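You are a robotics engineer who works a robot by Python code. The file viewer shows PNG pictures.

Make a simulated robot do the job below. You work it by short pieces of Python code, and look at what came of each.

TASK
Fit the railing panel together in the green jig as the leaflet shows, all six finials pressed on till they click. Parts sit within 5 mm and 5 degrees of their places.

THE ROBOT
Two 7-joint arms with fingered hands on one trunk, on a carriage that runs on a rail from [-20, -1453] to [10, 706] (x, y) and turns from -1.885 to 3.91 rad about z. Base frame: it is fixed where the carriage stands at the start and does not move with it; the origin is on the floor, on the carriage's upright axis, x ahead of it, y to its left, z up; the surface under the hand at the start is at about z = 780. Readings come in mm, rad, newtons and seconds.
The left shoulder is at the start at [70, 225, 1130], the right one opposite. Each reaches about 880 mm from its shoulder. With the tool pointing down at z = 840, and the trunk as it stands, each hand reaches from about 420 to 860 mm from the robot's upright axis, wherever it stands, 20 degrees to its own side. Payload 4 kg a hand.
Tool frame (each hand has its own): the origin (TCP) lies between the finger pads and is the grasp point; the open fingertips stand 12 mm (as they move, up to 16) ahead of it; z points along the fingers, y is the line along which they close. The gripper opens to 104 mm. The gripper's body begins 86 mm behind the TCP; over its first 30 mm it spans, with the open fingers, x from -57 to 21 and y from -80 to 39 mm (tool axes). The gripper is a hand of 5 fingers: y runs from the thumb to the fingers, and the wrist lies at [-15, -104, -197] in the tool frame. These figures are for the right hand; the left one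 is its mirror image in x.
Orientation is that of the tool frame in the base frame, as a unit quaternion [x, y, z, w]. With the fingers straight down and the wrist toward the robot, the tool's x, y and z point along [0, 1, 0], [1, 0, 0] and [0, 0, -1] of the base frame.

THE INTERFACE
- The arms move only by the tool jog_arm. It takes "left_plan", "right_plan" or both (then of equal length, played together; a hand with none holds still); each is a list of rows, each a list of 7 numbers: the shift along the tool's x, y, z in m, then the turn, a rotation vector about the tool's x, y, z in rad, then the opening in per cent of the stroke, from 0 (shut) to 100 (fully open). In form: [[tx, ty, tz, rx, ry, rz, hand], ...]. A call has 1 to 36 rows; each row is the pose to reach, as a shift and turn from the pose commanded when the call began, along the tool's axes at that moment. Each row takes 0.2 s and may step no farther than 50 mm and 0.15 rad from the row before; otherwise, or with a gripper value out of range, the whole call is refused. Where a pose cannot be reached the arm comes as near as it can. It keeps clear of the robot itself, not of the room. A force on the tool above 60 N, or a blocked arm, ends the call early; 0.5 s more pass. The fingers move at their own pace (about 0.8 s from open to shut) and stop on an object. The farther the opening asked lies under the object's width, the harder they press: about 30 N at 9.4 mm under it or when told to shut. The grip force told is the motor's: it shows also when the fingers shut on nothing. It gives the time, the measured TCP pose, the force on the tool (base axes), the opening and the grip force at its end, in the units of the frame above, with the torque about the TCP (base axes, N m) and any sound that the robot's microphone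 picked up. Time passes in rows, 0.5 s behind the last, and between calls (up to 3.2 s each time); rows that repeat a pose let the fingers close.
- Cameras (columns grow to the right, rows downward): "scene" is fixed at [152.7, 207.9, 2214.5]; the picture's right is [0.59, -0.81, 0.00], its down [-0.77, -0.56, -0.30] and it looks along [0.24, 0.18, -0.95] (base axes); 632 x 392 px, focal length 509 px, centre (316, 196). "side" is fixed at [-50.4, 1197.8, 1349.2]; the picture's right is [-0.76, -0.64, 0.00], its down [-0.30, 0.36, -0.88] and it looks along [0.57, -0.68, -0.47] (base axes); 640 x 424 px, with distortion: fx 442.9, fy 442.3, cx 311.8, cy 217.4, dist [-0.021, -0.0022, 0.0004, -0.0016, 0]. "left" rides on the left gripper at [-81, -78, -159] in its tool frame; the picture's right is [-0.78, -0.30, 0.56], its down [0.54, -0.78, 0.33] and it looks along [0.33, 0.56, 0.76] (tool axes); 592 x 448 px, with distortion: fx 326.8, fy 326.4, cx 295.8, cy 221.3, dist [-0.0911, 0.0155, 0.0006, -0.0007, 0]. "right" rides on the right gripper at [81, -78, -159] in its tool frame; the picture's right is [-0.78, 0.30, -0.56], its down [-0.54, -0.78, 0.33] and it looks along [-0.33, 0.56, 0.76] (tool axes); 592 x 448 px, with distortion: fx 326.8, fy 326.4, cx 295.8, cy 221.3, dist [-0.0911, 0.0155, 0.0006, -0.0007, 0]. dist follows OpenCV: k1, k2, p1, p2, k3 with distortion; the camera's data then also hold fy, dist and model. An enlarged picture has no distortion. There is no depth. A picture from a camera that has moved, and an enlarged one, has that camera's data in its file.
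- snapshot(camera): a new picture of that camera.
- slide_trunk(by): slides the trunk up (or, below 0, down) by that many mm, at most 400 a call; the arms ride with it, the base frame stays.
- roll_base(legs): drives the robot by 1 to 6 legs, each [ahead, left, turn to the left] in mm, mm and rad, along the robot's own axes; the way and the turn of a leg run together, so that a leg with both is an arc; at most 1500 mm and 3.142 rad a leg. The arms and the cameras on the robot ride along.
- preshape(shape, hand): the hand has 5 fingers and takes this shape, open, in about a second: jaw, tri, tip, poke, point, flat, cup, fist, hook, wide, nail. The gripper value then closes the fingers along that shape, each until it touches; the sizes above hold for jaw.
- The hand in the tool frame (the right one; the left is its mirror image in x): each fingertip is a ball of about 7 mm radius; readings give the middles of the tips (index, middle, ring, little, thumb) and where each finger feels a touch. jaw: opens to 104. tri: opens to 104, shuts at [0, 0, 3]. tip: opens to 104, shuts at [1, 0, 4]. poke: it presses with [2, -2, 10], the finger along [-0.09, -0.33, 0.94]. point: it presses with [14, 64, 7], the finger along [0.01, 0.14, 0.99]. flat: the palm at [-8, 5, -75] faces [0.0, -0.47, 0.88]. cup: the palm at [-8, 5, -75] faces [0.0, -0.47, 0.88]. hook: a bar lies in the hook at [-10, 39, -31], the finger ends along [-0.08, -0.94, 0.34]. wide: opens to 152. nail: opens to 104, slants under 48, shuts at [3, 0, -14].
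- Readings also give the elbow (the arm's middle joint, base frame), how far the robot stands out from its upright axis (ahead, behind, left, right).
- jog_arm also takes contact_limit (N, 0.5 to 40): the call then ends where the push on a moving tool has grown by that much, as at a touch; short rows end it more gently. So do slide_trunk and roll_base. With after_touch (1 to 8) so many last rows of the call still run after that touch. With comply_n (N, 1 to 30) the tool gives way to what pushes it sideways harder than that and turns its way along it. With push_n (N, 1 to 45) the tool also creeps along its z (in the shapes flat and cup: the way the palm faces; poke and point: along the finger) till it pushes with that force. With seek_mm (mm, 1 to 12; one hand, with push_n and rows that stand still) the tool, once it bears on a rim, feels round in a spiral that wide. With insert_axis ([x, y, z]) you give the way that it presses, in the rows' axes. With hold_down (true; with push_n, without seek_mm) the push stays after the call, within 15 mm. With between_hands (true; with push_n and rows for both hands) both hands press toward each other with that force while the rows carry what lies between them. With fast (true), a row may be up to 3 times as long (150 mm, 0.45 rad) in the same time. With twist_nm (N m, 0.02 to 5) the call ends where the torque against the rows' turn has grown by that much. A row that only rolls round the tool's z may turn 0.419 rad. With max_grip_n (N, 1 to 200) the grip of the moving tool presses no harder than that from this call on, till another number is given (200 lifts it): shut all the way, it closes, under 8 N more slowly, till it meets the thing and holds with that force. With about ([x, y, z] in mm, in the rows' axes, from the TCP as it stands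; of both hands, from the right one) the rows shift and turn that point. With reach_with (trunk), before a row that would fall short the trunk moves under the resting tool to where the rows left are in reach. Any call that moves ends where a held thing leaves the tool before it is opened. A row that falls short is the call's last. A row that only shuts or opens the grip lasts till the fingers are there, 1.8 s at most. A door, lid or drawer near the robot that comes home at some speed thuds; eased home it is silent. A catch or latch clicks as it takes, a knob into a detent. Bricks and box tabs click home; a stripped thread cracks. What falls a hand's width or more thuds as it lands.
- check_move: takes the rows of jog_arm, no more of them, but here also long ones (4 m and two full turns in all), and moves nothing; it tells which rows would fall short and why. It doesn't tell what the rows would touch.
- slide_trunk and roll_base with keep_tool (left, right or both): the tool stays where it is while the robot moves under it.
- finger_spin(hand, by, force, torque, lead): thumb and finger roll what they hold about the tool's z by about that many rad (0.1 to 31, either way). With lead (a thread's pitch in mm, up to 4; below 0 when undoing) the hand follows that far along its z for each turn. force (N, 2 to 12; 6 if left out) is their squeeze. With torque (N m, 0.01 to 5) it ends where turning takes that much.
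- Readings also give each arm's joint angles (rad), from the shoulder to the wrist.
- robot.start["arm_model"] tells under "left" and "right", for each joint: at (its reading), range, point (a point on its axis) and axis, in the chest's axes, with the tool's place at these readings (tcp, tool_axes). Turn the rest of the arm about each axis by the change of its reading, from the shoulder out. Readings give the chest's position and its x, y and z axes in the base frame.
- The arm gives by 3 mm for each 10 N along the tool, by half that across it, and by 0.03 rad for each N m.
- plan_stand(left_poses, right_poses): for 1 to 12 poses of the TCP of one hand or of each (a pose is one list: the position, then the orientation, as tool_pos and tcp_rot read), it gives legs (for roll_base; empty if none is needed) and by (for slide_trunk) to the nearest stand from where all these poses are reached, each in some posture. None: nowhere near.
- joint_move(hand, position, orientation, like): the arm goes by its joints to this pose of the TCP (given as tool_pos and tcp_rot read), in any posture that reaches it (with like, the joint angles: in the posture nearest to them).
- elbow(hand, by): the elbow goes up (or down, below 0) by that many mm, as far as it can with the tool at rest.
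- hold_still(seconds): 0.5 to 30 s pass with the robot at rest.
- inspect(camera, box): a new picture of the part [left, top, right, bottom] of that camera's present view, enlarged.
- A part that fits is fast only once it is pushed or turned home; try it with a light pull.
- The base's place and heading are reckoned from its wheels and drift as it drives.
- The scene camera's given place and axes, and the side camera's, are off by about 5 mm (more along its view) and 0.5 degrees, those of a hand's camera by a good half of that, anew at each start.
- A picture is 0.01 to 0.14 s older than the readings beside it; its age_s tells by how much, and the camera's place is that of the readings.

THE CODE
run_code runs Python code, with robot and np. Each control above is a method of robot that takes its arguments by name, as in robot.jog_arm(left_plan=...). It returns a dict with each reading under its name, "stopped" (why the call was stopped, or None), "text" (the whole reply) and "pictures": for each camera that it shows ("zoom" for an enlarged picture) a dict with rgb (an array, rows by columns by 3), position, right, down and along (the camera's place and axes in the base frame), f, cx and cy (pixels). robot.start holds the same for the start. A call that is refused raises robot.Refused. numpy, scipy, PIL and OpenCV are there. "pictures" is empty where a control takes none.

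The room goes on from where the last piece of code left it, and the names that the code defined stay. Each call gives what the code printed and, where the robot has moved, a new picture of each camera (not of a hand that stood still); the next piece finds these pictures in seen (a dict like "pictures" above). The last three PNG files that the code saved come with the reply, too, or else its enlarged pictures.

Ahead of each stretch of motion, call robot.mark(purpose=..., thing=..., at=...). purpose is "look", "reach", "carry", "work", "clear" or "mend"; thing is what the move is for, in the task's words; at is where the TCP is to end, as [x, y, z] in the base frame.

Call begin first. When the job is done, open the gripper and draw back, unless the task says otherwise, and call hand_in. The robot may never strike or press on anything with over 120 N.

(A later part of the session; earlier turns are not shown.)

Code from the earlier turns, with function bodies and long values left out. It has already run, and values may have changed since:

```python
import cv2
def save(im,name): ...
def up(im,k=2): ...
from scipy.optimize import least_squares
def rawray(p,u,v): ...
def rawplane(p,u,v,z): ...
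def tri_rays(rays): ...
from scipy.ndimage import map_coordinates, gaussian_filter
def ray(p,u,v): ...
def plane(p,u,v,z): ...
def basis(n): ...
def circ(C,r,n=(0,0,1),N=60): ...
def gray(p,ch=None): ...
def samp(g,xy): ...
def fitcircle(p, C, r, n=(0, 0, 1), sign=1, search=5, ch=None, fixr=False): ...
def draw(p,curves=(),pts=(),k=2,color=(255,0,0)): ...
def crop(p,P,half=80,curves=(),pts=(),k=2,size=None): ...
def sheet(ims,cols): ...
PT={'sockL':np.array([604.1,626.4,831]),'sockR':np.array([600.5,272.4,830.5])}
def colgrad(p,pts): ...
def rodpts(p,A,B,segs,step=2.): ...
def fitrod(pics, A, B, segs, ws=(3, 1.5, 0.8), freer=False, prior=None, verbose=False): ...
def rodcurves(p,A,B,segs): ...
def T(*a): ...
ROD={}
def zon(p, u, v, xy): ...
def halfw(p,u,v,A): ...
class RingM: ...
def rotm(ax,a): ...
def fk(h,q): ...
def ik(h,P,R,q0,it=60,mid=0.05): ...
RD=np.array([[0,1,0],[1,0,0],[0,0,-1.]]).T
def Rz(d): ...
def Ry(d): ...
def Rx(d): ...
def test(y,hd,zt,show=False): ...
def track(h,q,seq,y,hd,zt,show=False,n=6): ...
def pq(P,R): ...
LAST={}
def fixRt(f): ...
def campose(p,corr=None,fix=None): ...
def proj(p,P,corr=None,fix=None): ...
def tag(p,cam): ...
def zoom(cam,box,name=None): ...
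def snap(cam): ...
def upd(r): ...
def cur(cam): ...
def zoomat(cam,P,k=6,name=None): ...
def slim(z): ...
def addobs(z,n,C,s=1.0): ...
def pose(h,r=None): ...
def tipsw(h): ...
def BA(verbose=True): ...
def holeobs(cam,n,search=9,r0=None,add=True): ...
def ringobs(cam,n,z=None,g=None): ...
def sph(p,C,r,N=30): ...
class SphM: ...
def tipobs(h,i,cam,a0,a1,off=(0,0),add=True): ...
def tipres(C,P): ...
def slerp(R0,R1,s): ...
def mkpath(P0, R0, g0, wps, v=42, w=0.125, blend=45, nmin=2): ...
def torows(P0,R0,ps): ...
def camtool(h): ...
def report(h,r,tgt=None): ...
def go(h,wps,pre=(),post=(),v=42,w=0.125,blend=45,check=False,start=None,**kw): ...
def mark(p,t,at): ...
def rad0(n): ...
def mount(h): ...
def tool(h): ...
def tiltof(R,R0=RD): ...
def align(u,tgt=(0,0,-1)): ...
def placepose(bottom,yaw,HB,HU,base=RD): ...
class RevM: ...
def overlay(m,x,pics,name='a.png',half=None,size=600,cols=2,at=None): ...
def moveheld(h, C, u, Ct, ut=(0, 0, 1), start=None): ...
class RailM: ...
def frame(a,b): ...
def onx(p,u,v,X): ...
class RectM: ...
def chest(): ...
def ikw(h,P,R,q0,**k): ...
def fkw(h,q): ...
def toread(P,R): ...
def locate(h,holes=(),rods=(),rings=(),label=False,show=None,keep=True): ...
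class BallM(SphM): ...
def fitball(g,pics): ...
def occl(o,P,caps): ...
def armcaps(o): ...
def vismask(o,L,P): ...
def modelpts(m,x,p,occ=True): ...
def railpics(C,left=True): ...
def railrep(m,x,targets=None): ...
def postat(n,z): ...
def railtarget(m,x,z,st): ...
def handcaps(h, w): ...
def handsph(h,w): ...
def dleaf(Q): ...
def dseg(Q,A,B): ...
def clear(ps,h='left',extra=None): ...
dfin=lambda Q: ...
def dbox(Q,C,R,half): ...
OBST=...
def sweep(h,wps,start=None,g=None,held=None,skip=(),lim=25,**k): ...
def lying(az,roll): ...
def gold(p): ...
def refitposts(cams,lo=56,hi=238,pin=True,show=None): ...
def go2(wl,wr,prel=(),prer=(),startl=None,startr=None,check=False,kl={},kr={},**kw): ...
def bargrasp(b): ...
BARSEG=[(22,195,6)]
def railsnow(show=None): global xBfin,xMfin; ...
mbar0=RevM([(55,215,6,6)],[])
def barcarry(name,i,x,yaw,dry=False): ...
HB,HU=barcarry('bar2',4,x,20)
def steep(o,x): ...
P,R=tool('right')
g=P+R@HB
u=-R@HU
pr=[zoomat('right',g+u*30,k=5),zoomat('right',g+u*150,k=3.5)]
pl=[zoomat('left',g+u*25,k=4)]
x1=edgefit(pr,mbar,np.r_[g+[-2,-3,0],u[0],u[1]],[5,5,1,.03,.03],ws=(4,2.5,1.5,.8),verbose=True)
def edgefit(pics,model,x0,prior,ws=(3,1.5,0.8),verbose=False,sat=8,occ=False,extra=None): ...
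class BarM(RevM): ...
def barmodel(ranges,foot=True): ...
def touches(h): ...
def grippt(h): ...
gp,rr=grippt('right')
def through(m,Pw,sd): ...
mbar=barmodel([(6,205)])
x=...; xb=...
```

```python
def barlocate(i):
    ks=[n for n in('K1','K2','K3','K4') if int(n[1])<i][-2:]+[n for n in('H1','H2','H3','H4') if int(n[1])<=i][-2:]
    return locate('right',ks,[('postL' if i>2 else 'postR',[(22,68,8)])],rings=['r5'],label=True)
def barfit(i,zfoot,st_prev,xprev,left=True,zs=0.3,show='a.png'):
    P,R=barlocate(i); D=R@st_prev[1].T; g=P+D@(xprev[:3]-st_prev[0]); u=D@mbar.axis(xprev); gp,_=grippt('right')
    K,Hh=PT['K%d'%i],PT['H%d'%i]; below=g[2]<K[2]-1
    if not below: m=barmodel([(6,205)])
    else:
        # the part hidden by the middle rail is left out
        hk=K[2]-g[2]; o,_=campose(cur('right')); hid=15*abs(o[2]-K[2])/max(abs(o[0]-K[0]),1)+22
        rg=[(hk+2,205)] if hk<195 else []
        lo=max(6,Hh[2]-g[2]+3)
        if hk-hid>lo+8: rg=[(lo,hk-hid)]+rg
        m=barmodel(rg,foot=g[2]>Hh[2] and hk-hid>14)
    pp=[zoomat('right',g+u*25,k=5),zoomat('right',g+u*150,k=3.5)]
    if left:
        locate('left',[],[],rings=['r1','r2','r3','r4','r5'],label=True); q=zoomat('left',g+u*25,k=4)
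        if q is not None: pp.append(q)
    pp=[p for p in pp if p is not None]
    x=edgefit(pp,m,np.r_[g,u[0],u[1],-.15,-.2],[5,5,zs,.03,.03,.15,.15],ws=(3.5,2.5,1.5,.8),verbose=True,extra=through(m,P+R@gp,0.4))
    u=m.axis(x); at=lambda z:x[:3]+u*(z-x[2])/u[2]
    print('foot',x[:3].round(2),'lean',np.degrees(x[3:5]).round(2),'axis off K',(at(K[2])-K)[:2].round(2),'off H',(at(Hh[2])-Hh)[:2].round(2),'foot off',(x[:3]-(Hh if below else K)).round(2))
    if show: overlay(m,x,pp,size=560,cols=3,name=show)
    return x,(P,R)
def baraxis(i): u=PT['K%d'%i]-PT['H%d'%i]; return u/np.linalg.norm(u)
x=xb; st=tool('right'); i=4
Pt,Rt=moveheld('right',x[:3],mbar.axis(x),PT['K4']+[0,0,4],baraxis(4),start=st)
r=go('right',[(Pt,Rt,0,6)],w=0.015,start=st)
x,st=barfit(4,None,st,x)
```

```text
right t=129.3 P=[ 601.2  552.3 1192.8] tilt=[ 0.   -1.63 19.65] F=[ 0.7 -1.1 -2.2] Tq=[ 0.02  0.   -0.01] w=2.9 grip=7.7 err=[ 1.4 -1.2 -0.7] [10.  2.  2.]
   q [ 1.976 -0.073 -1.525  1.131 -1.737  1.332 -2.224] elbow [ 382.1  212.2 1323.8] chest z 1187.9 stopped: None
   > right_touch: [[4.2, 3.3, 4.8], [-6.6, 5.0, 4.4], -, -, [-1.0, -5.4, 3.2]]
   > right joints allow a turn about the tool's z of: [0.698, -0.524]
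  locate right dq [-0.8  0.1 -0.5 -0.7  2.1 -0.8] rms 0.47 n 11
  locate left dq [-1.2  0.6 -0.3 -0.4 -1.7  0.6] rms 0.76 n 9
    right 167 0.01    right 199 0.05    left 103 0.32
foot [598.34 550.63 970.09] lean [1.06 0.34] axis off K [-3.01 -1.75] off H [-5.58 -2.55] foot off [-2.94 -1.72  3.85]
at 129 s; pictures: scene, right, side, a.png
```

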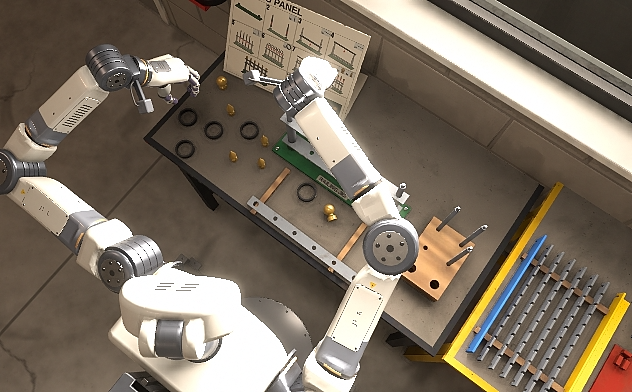

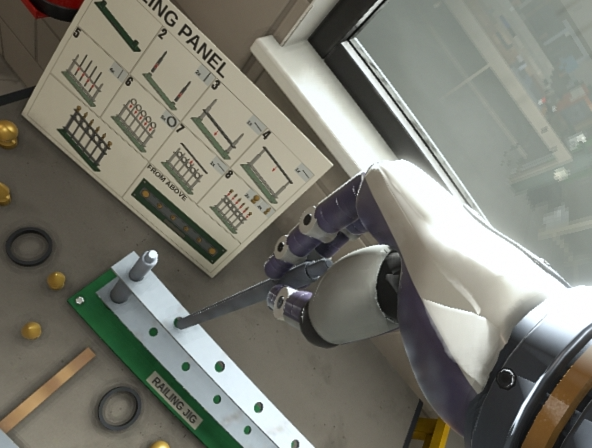

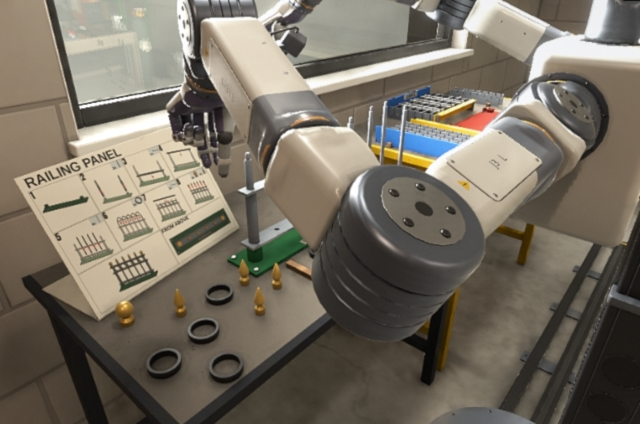

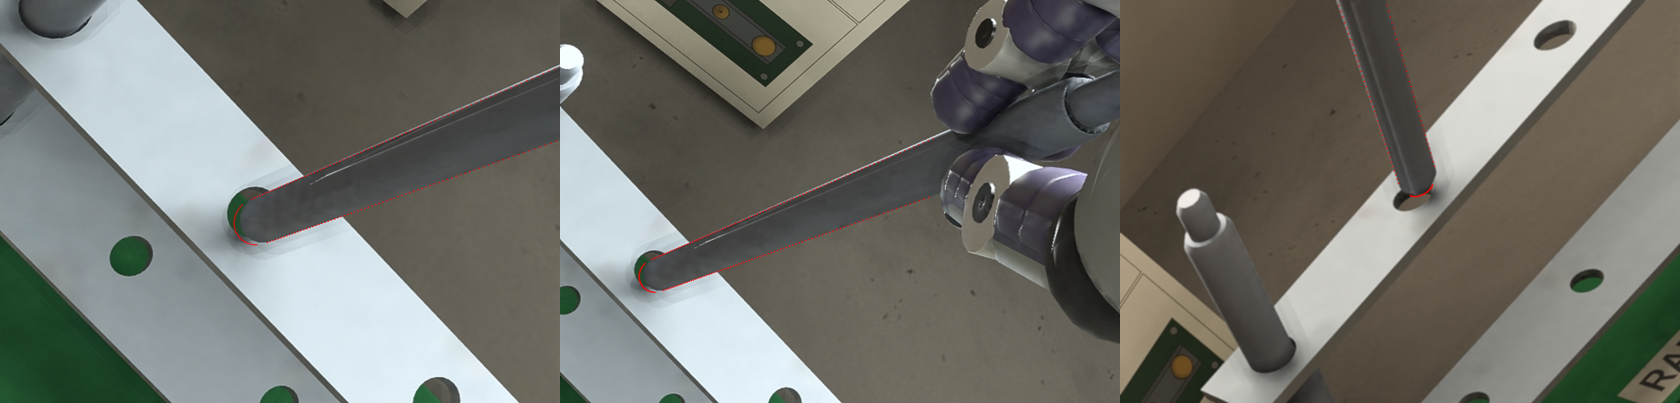

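```python
def darkgrey(p,thr=125):
    q=dict(p); c=gaussian_filter(p['rgb'].astype(float),(0.8,0.8,0)); b=c.mean(2)
    gr=(c[...,1]-c[...,0])/(b+10); br=(c[...,0]-c[...,2])/(b+10); s=lambda t:1/(1+np.exp(np.clip(t,-30,30)))
    q['_g']=[120*s((b-thr)/14)*s((gr-0.25)/0.06)*(s((br-0.09)/0.03) if p['cam']=='right' else s((br-0.2)/0.03))]; return q
def barfit(i,st_prev,xprev,left=True,zs=0.3,show='a.png',loc=True,ws=(3.5,2.5,1.5,.8)):
    P,R=barlocate(i) if loc else tool('right'); D=R@st_prev[1].T; g=P+D@(xprev[:3]-st_prev[0]); u=D@mbar.axis(xprev); gp,_=grippt('right')
    K,Hh=PT['K%d'%i],PT['H%d'%i]; below=g[2]<K[2]-1
    if not below: m=barmodel([(6,205)])
    else:
        hk=K[2]-g[2]; o,_=campose(cur('right')); hid=21*abs(o[2]-K[2])/max(abs(o[0]-K[0]),1)+12
        rg=[(hk+2,205)] if hk<195 else []
        lo=max(6,Hh[2]-g[2]+3)
        if hk-hid>lo+8: rg=[(lo,hk-hid)]+rg
        m=barmodel(rg,foot=g[2]>Hh[2] and hk-hid>14)
    pp=[zoomat('right',g+u*25,k=5),zoomat('right',g+u*150,k=3.5)]
    if left:
        if loc: locate('left',[],[],rings=['r1','r2','r3','r4','r5'],label=True)
        pp.append(zoomat('left',g+u*25,k=4))
    pp=[darkgrey(p) for p in pp if p is not None]
    x=edgefit(pp,m,np.r_[g,u[0],u[1],-.1,-.2],[5,5,zs,.03,.03,.15,.15],ws=ws,verbose=True,extra=through(m,P+R@gp,0.4))
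    u=m.axis(x); at=lambda z:x[:3]+u*(z-x[2])/u[2]
    print('foot',x[:3].round(2),'moved',(x[:3]-g).round(1),'lean',np.degrees(x[3:5]).round(2),'axis off K',(at(K[2])-K)[:2].round(2),'off H',(at(Hh[2])-Hh)[:2].round(2),'foot off',(x[:3]-(Hh if below else K)).round(2))
    if show:
        ims=[crop(p,x[:3]+u*8,130,[modelpts(m,x,p,False)],size=480) for p in pp if p is not pp[1]]+[cv2.resize(draw(pp[1],[modelpts(m,x,pp[1],False)]),(480,480))]; save(sheet(ims,3),show)
    return x,(P,R)
xq,stq=barfit(4,st,np.r_[x[:3]+[1.5,0,0],x[3:]],loc=False)
```

```text
right 187 0.08    right 224 0.09    left 93 0.41
foot [600.04 549.98 969.61] moved [ 0.2 -0.7 -0.5] lean [0.61 0.51] axis off K [-1.28 -2.4 ] off H [-2.82 -3.58] foot off [-1.24 -2.37  3.37]
at 129 s; pictures: a.png
```

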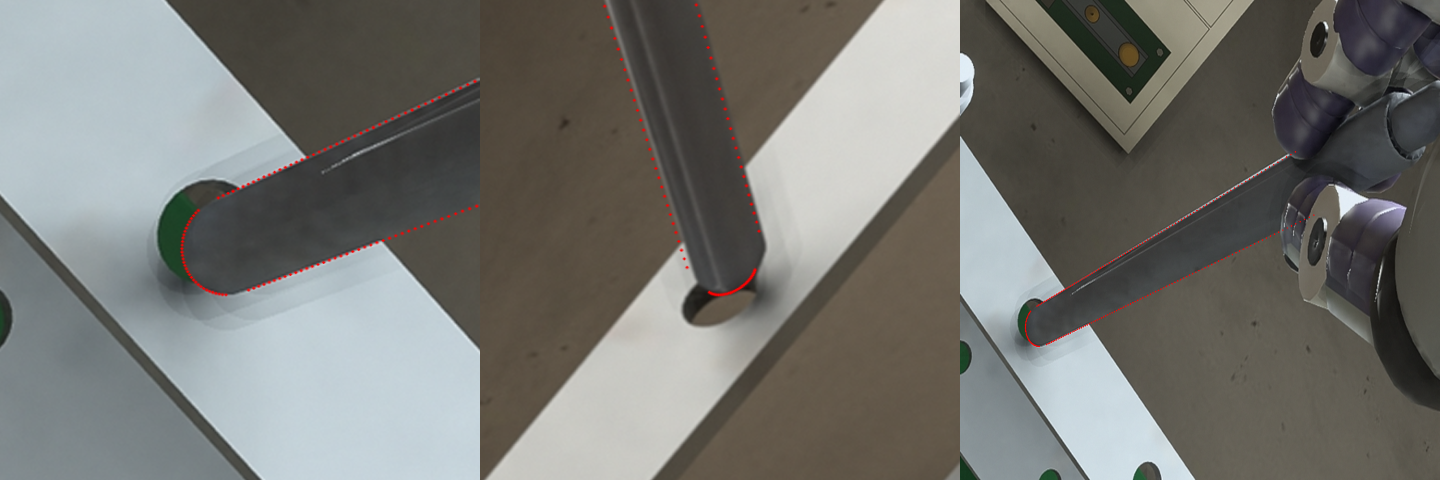

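```python
x,st=xq,stq; P0,R0=st; d=np.r_[(PT['K4']-x[:3])[:2]+[0.2,0.1],0]
r=go('right',[(P0+d,R0,0,1.5),(P0+d-[0,0,16],R0,0,3)],start=st,blend=0.5,contact_limit=2.5)
print(tool('right')[0]-P0)
P,R=barlocate(4); zoomat('right',PT['K4'],k=5,name='a.png'); zoomat('left',PT['K4'],k=4,name='b.png')
```

```text
right t=131.6 P=[ 602.6  555.8 1175.8] tilt=[ 0.08 -1.71 19.81] F=[ 0.8  0.2 -1.1] Tq=[0.01 0.02 0.01] w=2.9 grip=8.0 err=[ 0.3  0.1 -1. ] [ 4. -4.  2.]
   q [ 1.955 -0.073 -1.543  1.15  -1.756  1.311 -2.203] elbow [ 385.7  211.9 1314.7] chest z 1187.9 stopped: None
   > right_touch: [[4.7, 2.8, 4.2], [-6.2, 5.3, 4.7], -, -, [-1.2, -5.5, 2.8]]
   > right joints allow a turn about the tool's z of: [0.698, -0.524]
[  1.482   2.202 -16.515]
  locate right dq [-0.7 -0.8 -0.2 -0.9  1.5 -1.5] rms 0.79 n 11
at 132 s; pictures: scene, right, side, a.png, b.png
```

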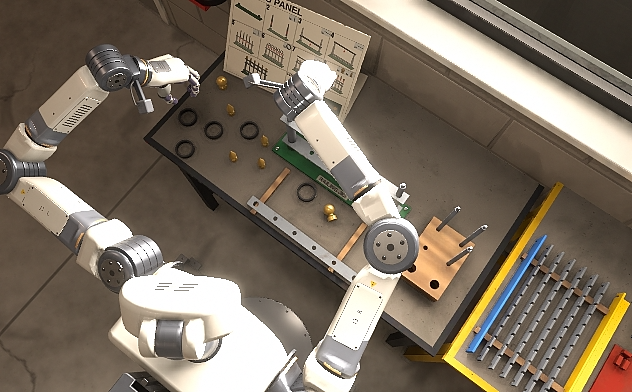

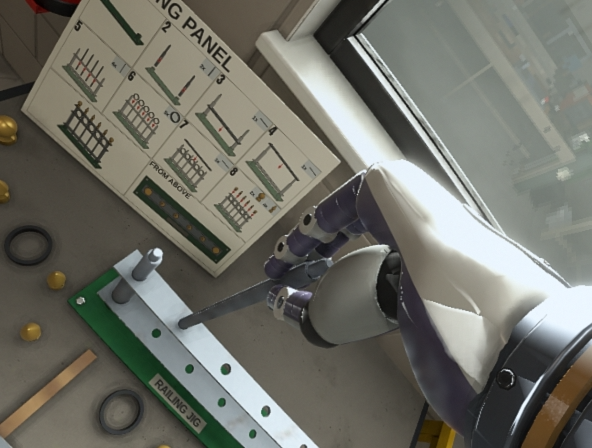

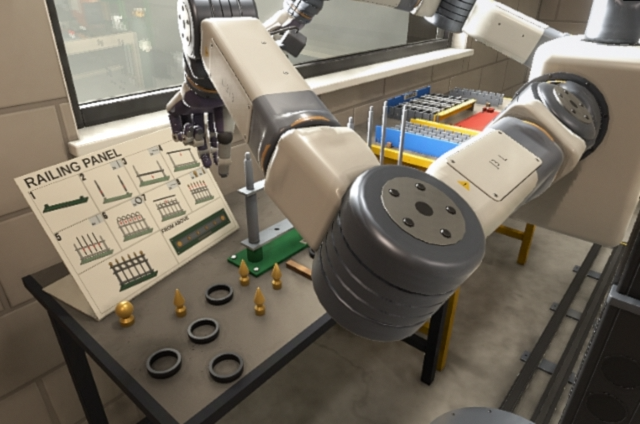

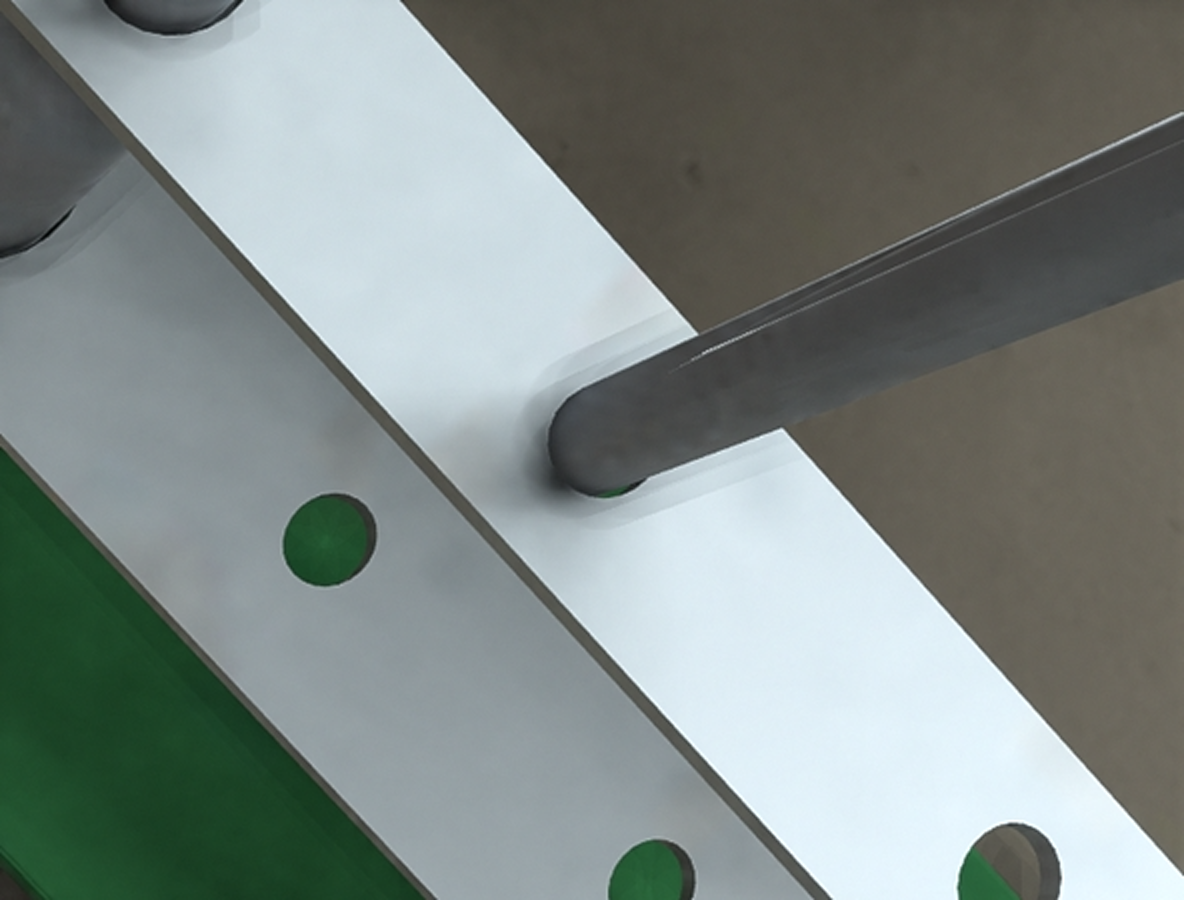

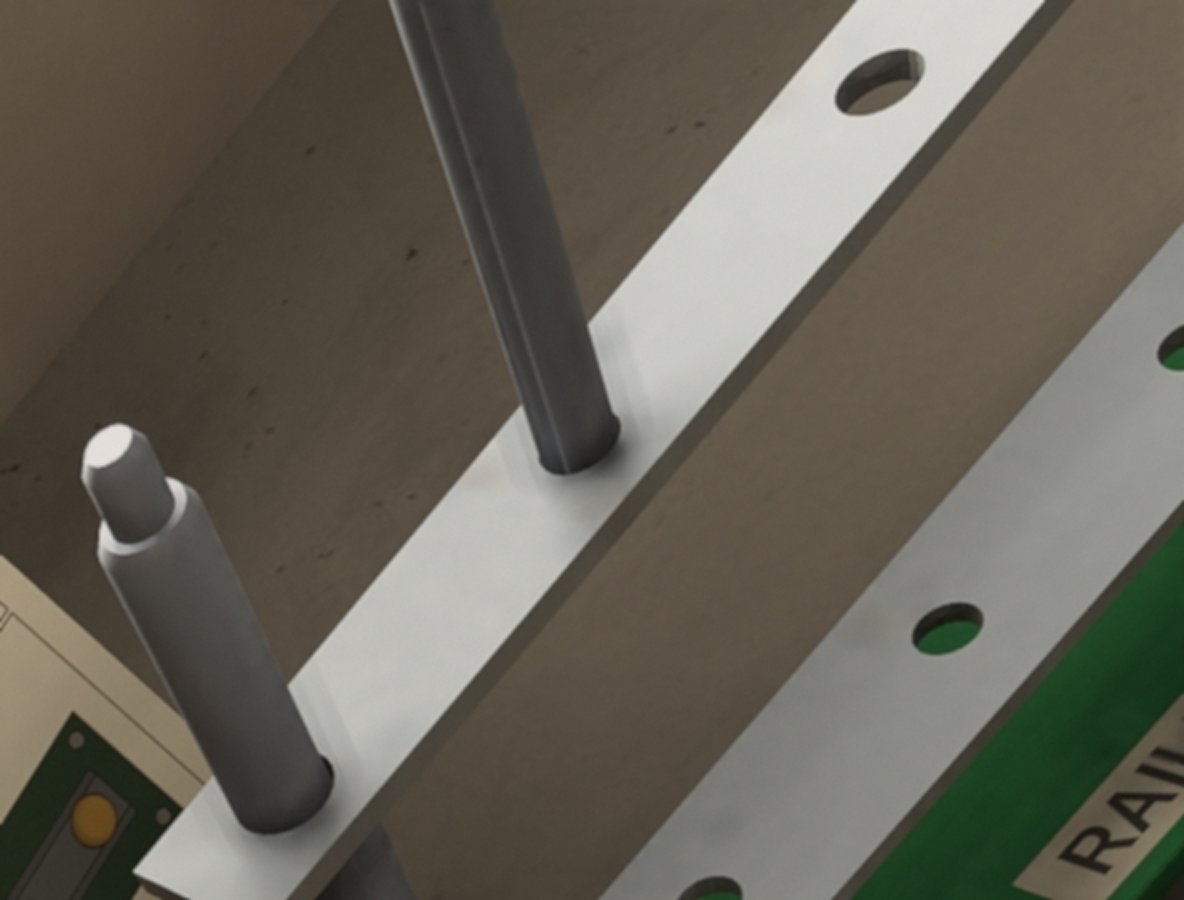

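```python
Pt,Rt=moveheld('right',x[:3],mbar.axis(x),PT['H4']+[0,0,5],baraxis(4),start=st)
r=go('right',[(Pt,Rt,0,14)],start=tool('right'))
x,st=barfit(4,st,x)
```

```text
right t=134.3 P=[ 601.3  553.1 1063.2] tilt=[ 0.24 -2.04 19.81] F=[ 1.2  0.5 -3.2] Tq=[-0.02 -0.02 -0.05] w=2.9 grip=8.3 err=[ 1.7 -0.5 -1.3] [-1.  3.  2.]
   q [ 1.808 -0.024 -1.674  1.325 -1.92   1.18  -2.019] elbow [ 404.8  192.8 1266.2] chest z 1187.9 stopped: None
   > right_touch: [[4.2, 3.1, 3.9], [-5.9, 5.7, 3.3], -, -, [-1.6, -4.8, 2.3]]
   > right joints allow a turn about the tool's z of: [0.873, -0.698]
  drop H4 6.72 0.11
  locate right dq [-0.1 -0.2 -0.9 -1.2  1.7  0.4] rms 0.43 n 10
  locate left dq [-1.1  0.5 -0.3 -0.4 -1.7  0.5] rms 0.72 n 9
    right 122 0.05    right 156 0.07    left 99 0.2
foot [600.13 551.61 841.17] moved [-0.8  1.   0.4] lean [ 0.45 -0.  ] axis off K [-0.17 -0.75] off H [-1.35 -0.78] foot off [-1.31 -0.78  4.84]
at 134 s; pictures: scene, right, side, a.png
```

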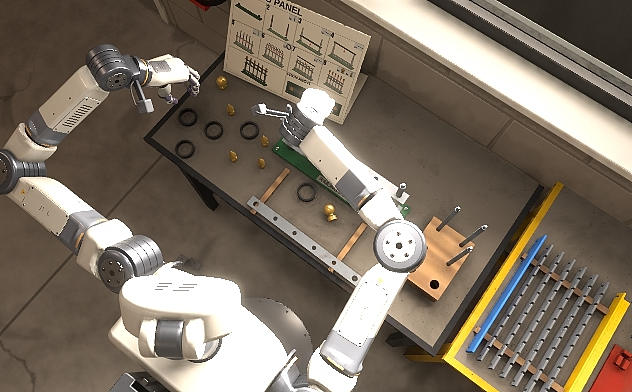

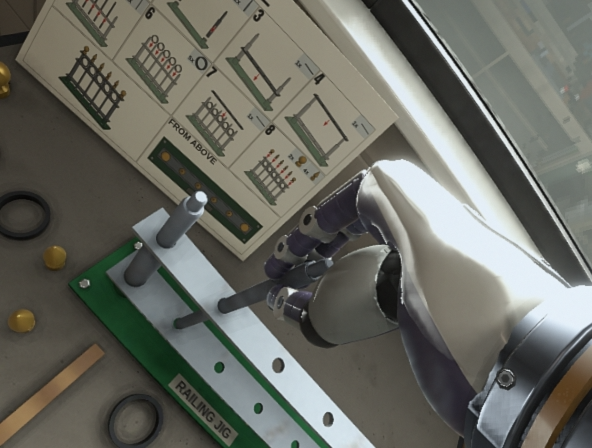

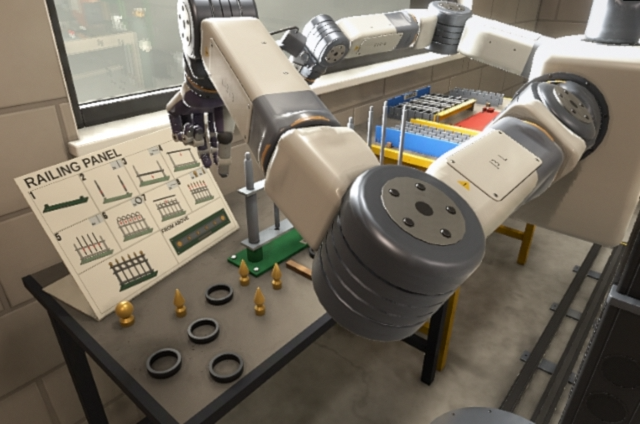

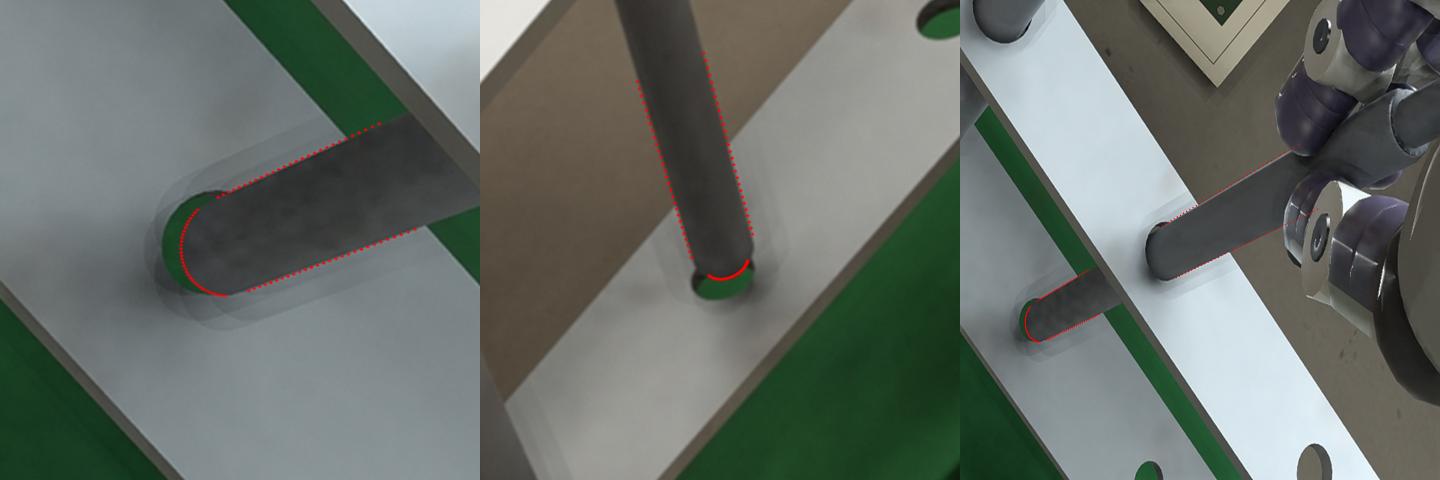

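```python
def barfinish(i,x,st):
    P0,R0=st; u=mbar.axis(x); gpw=x[:3]+u*219; K=PT['K%d'%i]; tgt=K+baraxis(i)*(gpw[2]-K[2]); d=np.r_[(tgt-gpw)[:2],0]; print('shift',d)
    dz=x[2]-788.5
    r=go('right',[(P0+d-[0,0,1.5],R0,0,2),(P0+d-[0,0,12],R0,0,3),(P0+d-[0,0,dz],R0,0,5)],start=st,blend=1,contact_limit=4)
    P,R=locate('right',[],[('postL' if i>2 else 'postR',[(22,68,8)])],rings=['r5'],label=True); print('foot z',x[2]+P[2]-P0[2]); return r
r=barfinish(4,x,st)
zoomat('right',PT['H4']+[0,0,30],k=3,name='a.png'); zoomat('left',PT['H4'],k=4,name='b.png')
```

```text
shift [-0.692  0.733  0.   ]
right t=137.5 P=[ 599.2  554.1 1013.6] tilt=[ 0.24 -2.04 19.81] F=[ 0.4  0.4 -0.1] Tq=[-0.02  0.02 -0.01] w=2.9 grip=7.7 err=[-0.1  0.7  2.3] [ 3. -1.  0.]
   q [ 1.74  -0.03  -1.733  1.346 -1.998  1.126 -1.955] elbow [ 409.4  198.  1244.2] chest z 1187.9 stopped: None
   > right_touch: [[3.6, 3.1, 4.3], [-5.0, 4.8, 4.5], -, -, [-0.7, -4.9, 2.8]]
   > right joints allow a turn about the tool's z of: [0.873, -0.698]
  locate right dq [-0.6 -1.  -0.6 -0.2  0.9 -0.3] rms 0.6 n 6
foot z 791.8305321119051
at 138 s; pictures: scene, right, side, a.png, b.png
```

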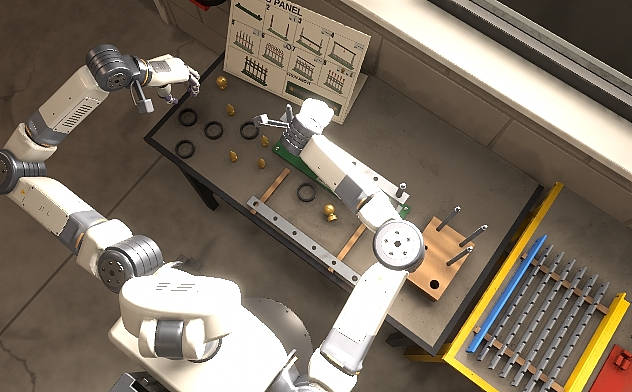

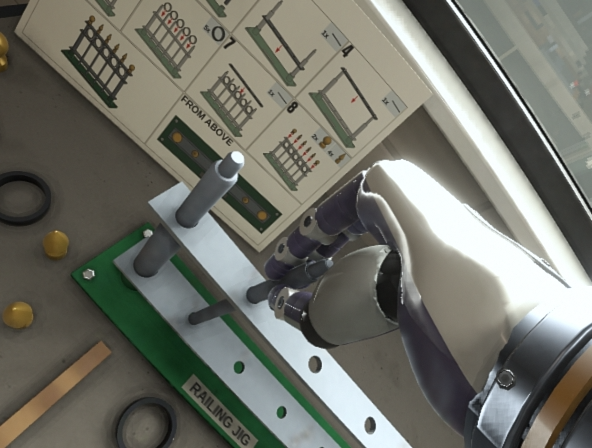

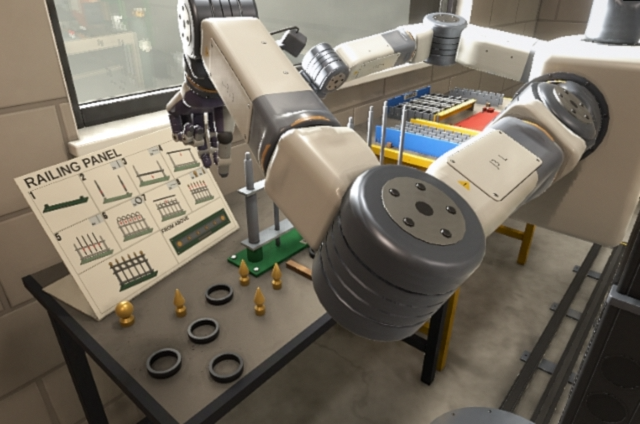

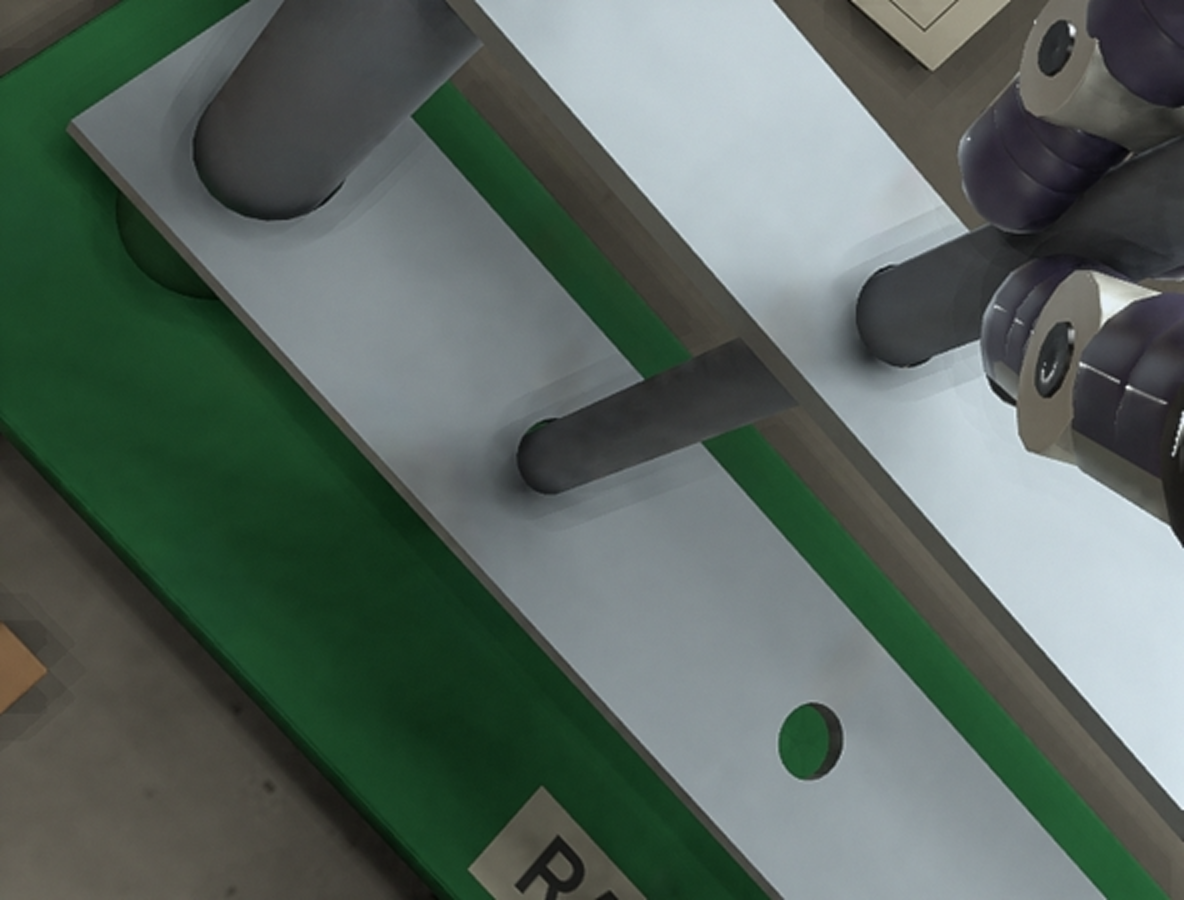

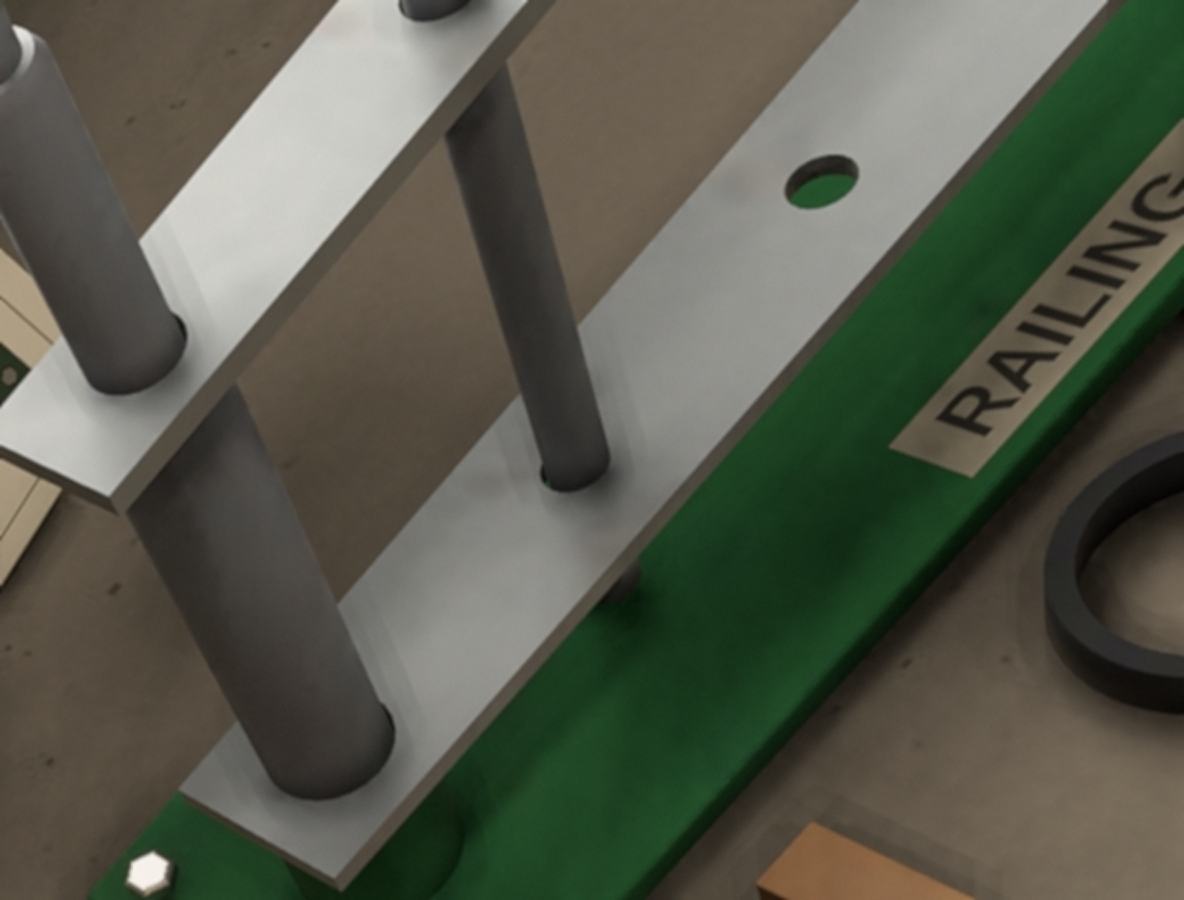

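```python
def addbar(i):
    K,Hh=PT['K%d'%i],PT['H%d'%i]; u=baraxis(i); ROD['pick%d'%i]=(K+u*(1050-K[2]),K+u*(850-K[2])); OBST['pick%d'%i]=(lambda A,B:lambda Q:dseg(Q,A,B)-6)(K+u*(1044-K[2]),K+u*(796-K[2]))
def barpick(name,others,what):
    st=tool('right'); P0,R0=st; G=bargrasp(name)
    wp=[(P0+[0,0,92],R0,28,24),(G+[0,45,96],RD,28,38),(G+[0,0,84],RD,28,14),(G,RD,28,14)]
    sweep('right',wp,start=st,g=30,skip=(name,),blend=35)
    mark('clear','bar',P0+[0,0,90]); go('right',[],pre=[28])
    mark('reach',what,G); go('right',wp,start=st,blend=35)
    P,R=locate('right',[],[(name,BARSEG),('postR',[(105,195,12.5)])]+[(o,[(60,195,6)]) for o in others]); b=R.T@(ROD[name][0]+[0,0,-38]-P); print(P,tiltof(R),'bar in tool',b)
    d=R@np.r_[b[:2]-[0.6,1.6],0]
    if np.linalg.norm(d)>5: print('too far off'); return None
    go('right',[(P+d,R,20)],post=[0,0],start=(P,R),max_grip_n=8); print(LAST['right_fingertips'])
    P,R=locate('right',[],[('postR',[(105,195,12.5)])]+[(o,[(60,195,6)]) for o in others]); gp,rr=grippt('right'); print('grip point',gp,rr)
    f=np.r_[ROD[name][1][:2],784.8]; u=P+R@gp-f; u/=u[2]; return np.r_[f,u[:2]]
addbar(4)
xg=barpick('bar1',[],'second bar'); print(xg)
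```

```text
24 rows; clearances: {'pick4': (8.6, 0, [-9, 22, 4, 8])}
right t=139.1 P=[ 599.3  554.5 1013.4] tilt=[ 0.33 -1.95 19.81] F=[-0.2 -0.4 -0.1] Tq=[-0.04 -0.01  0.03] w=30.6 grip=0.1 err=[ 0.1  0.4 -0.2] [1. 2. 0.]
   q [ 1.738 -0.03  -1.733  1.346 -1.998  1.124 -1.955] elbow [ 409.4  198.  1244.2] chest z 1187.9 stopped: None
   > right_mean force: [0.12, -0.03, 0.14]
   > right joints allow a turn about the tool's z of: [0.873, -0.698]
right t=144.3 P=[ 624.9  131.  1004.5] tilt=[-0.08  0.08 -0.14] F=[ 0.7  0.4 -0.5] Tq=[0.01 0.03 0.  ] w=30.6 grip=0.0 err=[-0.3 -1.2 -4.5] [-1.  1. -2.]
   q [ 1.747  0.956 -1.768  1.78  -2.     1.082 -2.18 ] elbow [ 284.5 -100.1 1221.3] chest z 1190.7 stopped: None
   > right joints allow a turn about the tool's z of: [2.967, -0.524]
  locate right dq [ 0.5  0.1  0.3 -0.9  0.2 -0.3] rms 0.31 n 4
[ 624.166  131.225 1005.305] [-0.11  0.09 -0.14] bar in tool [ 1.238  2.615 -1.413]
right t=147.3 P=[ 625.1  132.3 1005.9] tilt=[-0.08  0.08 -0.14] F=[ 0.2 -0.3 -0.1] Tq=[ 0.03  0.   -0.01] w=3.4 grip=8.1 err=[-0.1  0.4  0.6] [ 1. -0.  0.]
   q [ 1.747  0.951 -1.768  1.773 -2.     1.082 -2.18 ] elbow [ 284.6  -98.6 1225.7] chest z 1190.7 stopped: None
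   > right_mean force: [0.12, -0.12, -0.12]
   > right_touch: [[4.5, 4.7, 4.3], [-5.3, 6.2, 5.3], -, -, [0.0, -3.7, 3.3]]
   > right joints allow a turn about the tool's z of: [2.967, -0.524]
[[8.5, 6.7, 4.3], [-9.3, 8.7, 3.6], [-24.9, -7.5, -63.1], [-35.2, -6.6, -68.1], [0.7, -10.2, 2.9]]
  locate right dq [ 0.4 -0.1  0.3  0.   0.3  0.1] rms 0.18 n 2
grip point [-0.899  2.187  4.3  ] 5.955491384083242
[626.82  132.717 784.8     0.004  -0.008]
at 147 s; pictures: scene, right, side, 741_zoom.png, 742_zoom.png, 745_zoom.png
```

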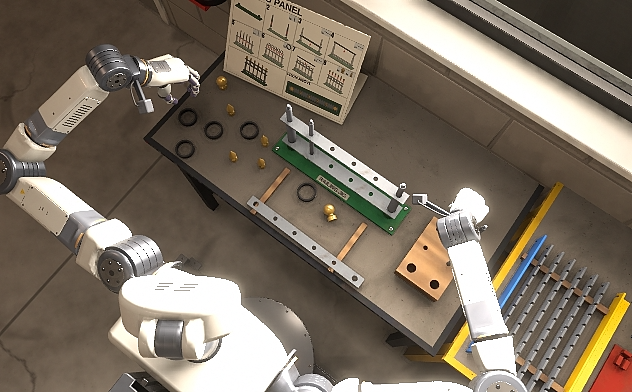

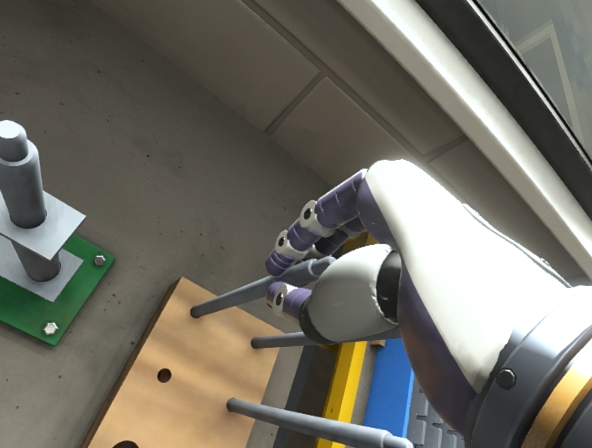

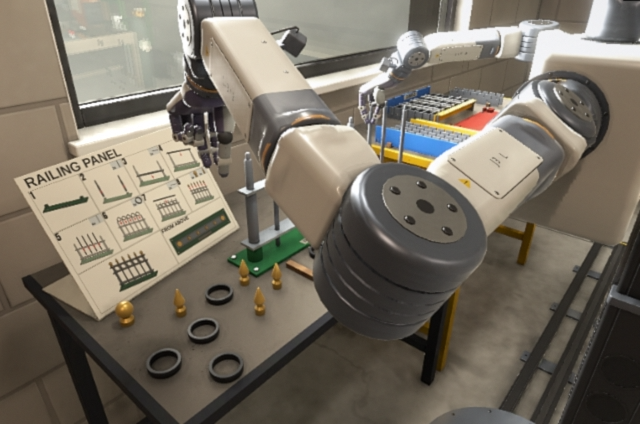

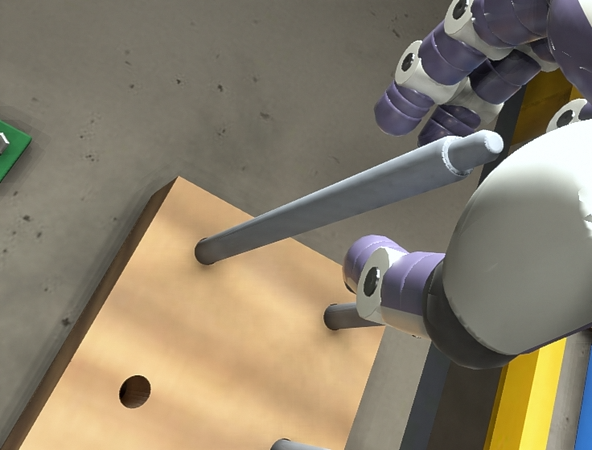

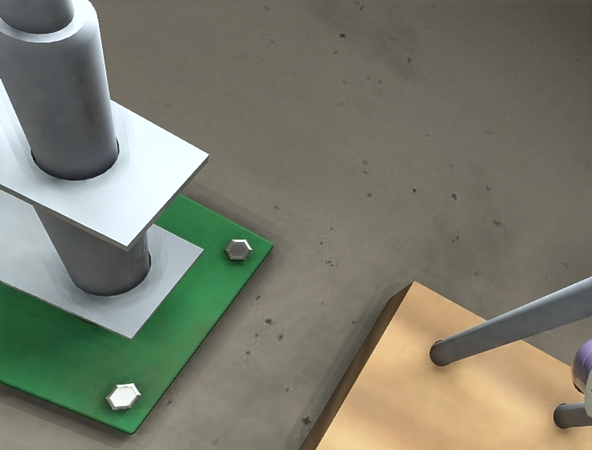

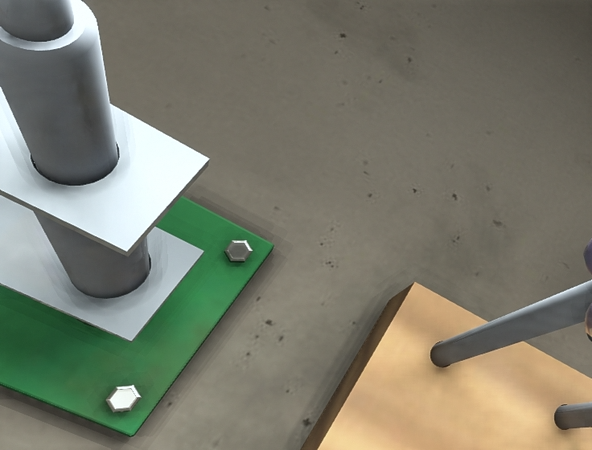

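```python
def barcarry(name,i,x,yaw):
    st=tool('right'); P0,R0=st; u=mbar0.axis(x); HB=R0.T@(x[:3]-P0); HU=R0.T@(-u); K=PT['K%d'%i]
    Pt,Rt=placepose(K+[0,0,9],yaw,HB,HU); held=np.array([np.r_[HB-HU*t,6] for t in range(4,255,8)])
    wp=[(P0+[0,0,110],R0,0,24),([540,205,Pt[2]+22],slerp(R0,Rt,.4),0,38)]+([(Pt+[-35,-25,22],Rt,0,32),(Pt,Rt,0,10)] if i>1 else [(Pt+[-55,-10,22],Rt,0,26),(Pt,Rt,0,13)])
    sweep('right',wp,start=st,g=10,held=held,skip=(name,'table'),blend=40)
    mark('carry','bar',Pt-[0,0,185]); OBST.pop(name,None)
    r=go('right',wp,start=st,blend=40); print(LAST['right_fingertips']); return st
def barfinish(i,x,st):
    P0,R0=st; u=mbar.axis(x); gpw=x[:3]+u*(P0[2]-3.5-x[2]); K=PT['K%d'%i]; tgt=K+baraxis(i)*(gpw[2]-K[2]); d=np.r_[(tgt-gpw)[:2],0]; print('shift',d)
    dz=x[2]-788.8
    r=go('right',[(P0+d-[0,0,1.5],R0,0,2),(P0+d-[0,0,12],R0,0,3),(P0+d-[0,0,dz],R0,0,5)],start=st,blend=1,contact_limit=4)
    P,R=locate('right',[],[('postL' if i>2 else 'postR',[(22,68,8)])],rings=['r5'],label=True); print('foot z',x[2]+P[2]-P0[2]); return r
st0=barcarry('bar1',3,xg,20)
x,st=barfit(3,st0,np.r_[xg,0,0],ws=(7,5,3,1.5,.8))
```

```text
23 rows; clearances: {'railM': (6.9, 22, [1, 2, 216, 6])}
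right t=152.3 P=[ 595.9  483.2 1196.7] tilt=[-0.49 -0.49 20.07] F=[ 1.4 -0.7 -1.8] Tq=[ 0.03  0.   -0.02] w=4.8 grip=7.9 err=[-2.2  0.7  1.7] [ 1. -4.  1.]
   q [ 2.023  0.129 -1.578  1.335 -1.656  1.312 -2.229] elbow [ 380.4  140.8 1337.7] chest z 1187.8 stopped: None
   > right_touch: [[4.0, 4.9, 3.7], [-4.6, 6.4, 4.2], -, -, [-0.7, -3.9, 1.7]]
   > right joints allow a turn about the tool's z of: [1.222, -0.524]
[[8.5, 6.7, 4.3], [-9.3, 8.7, 3.6], [-24.5, -4.7, -65.8], [-36.9, -6.1, -70.2], [0.3, -9.0, 2.5]]
  locate right dq [-1.5 -0.3 -0.5 -0.8  0.1  0.6] rms 0.65 n 11
  locate left dq [-1.1  0.5 -0.3 -0.4 -1.7  0.6] rms 0.8 n 9
    right 191 0.09    right 222 0.09
foot [590.96 479.87 976.37] moved [-8.3 -2.7 -0. ] lean [1.94 0.62] axis off K [-9.86 -2.6 ] off H [-14.56  -4.04] foot off [-9.51 -2.49 10.17]
at 152 s; pictures: scene, right, side, a.png
```

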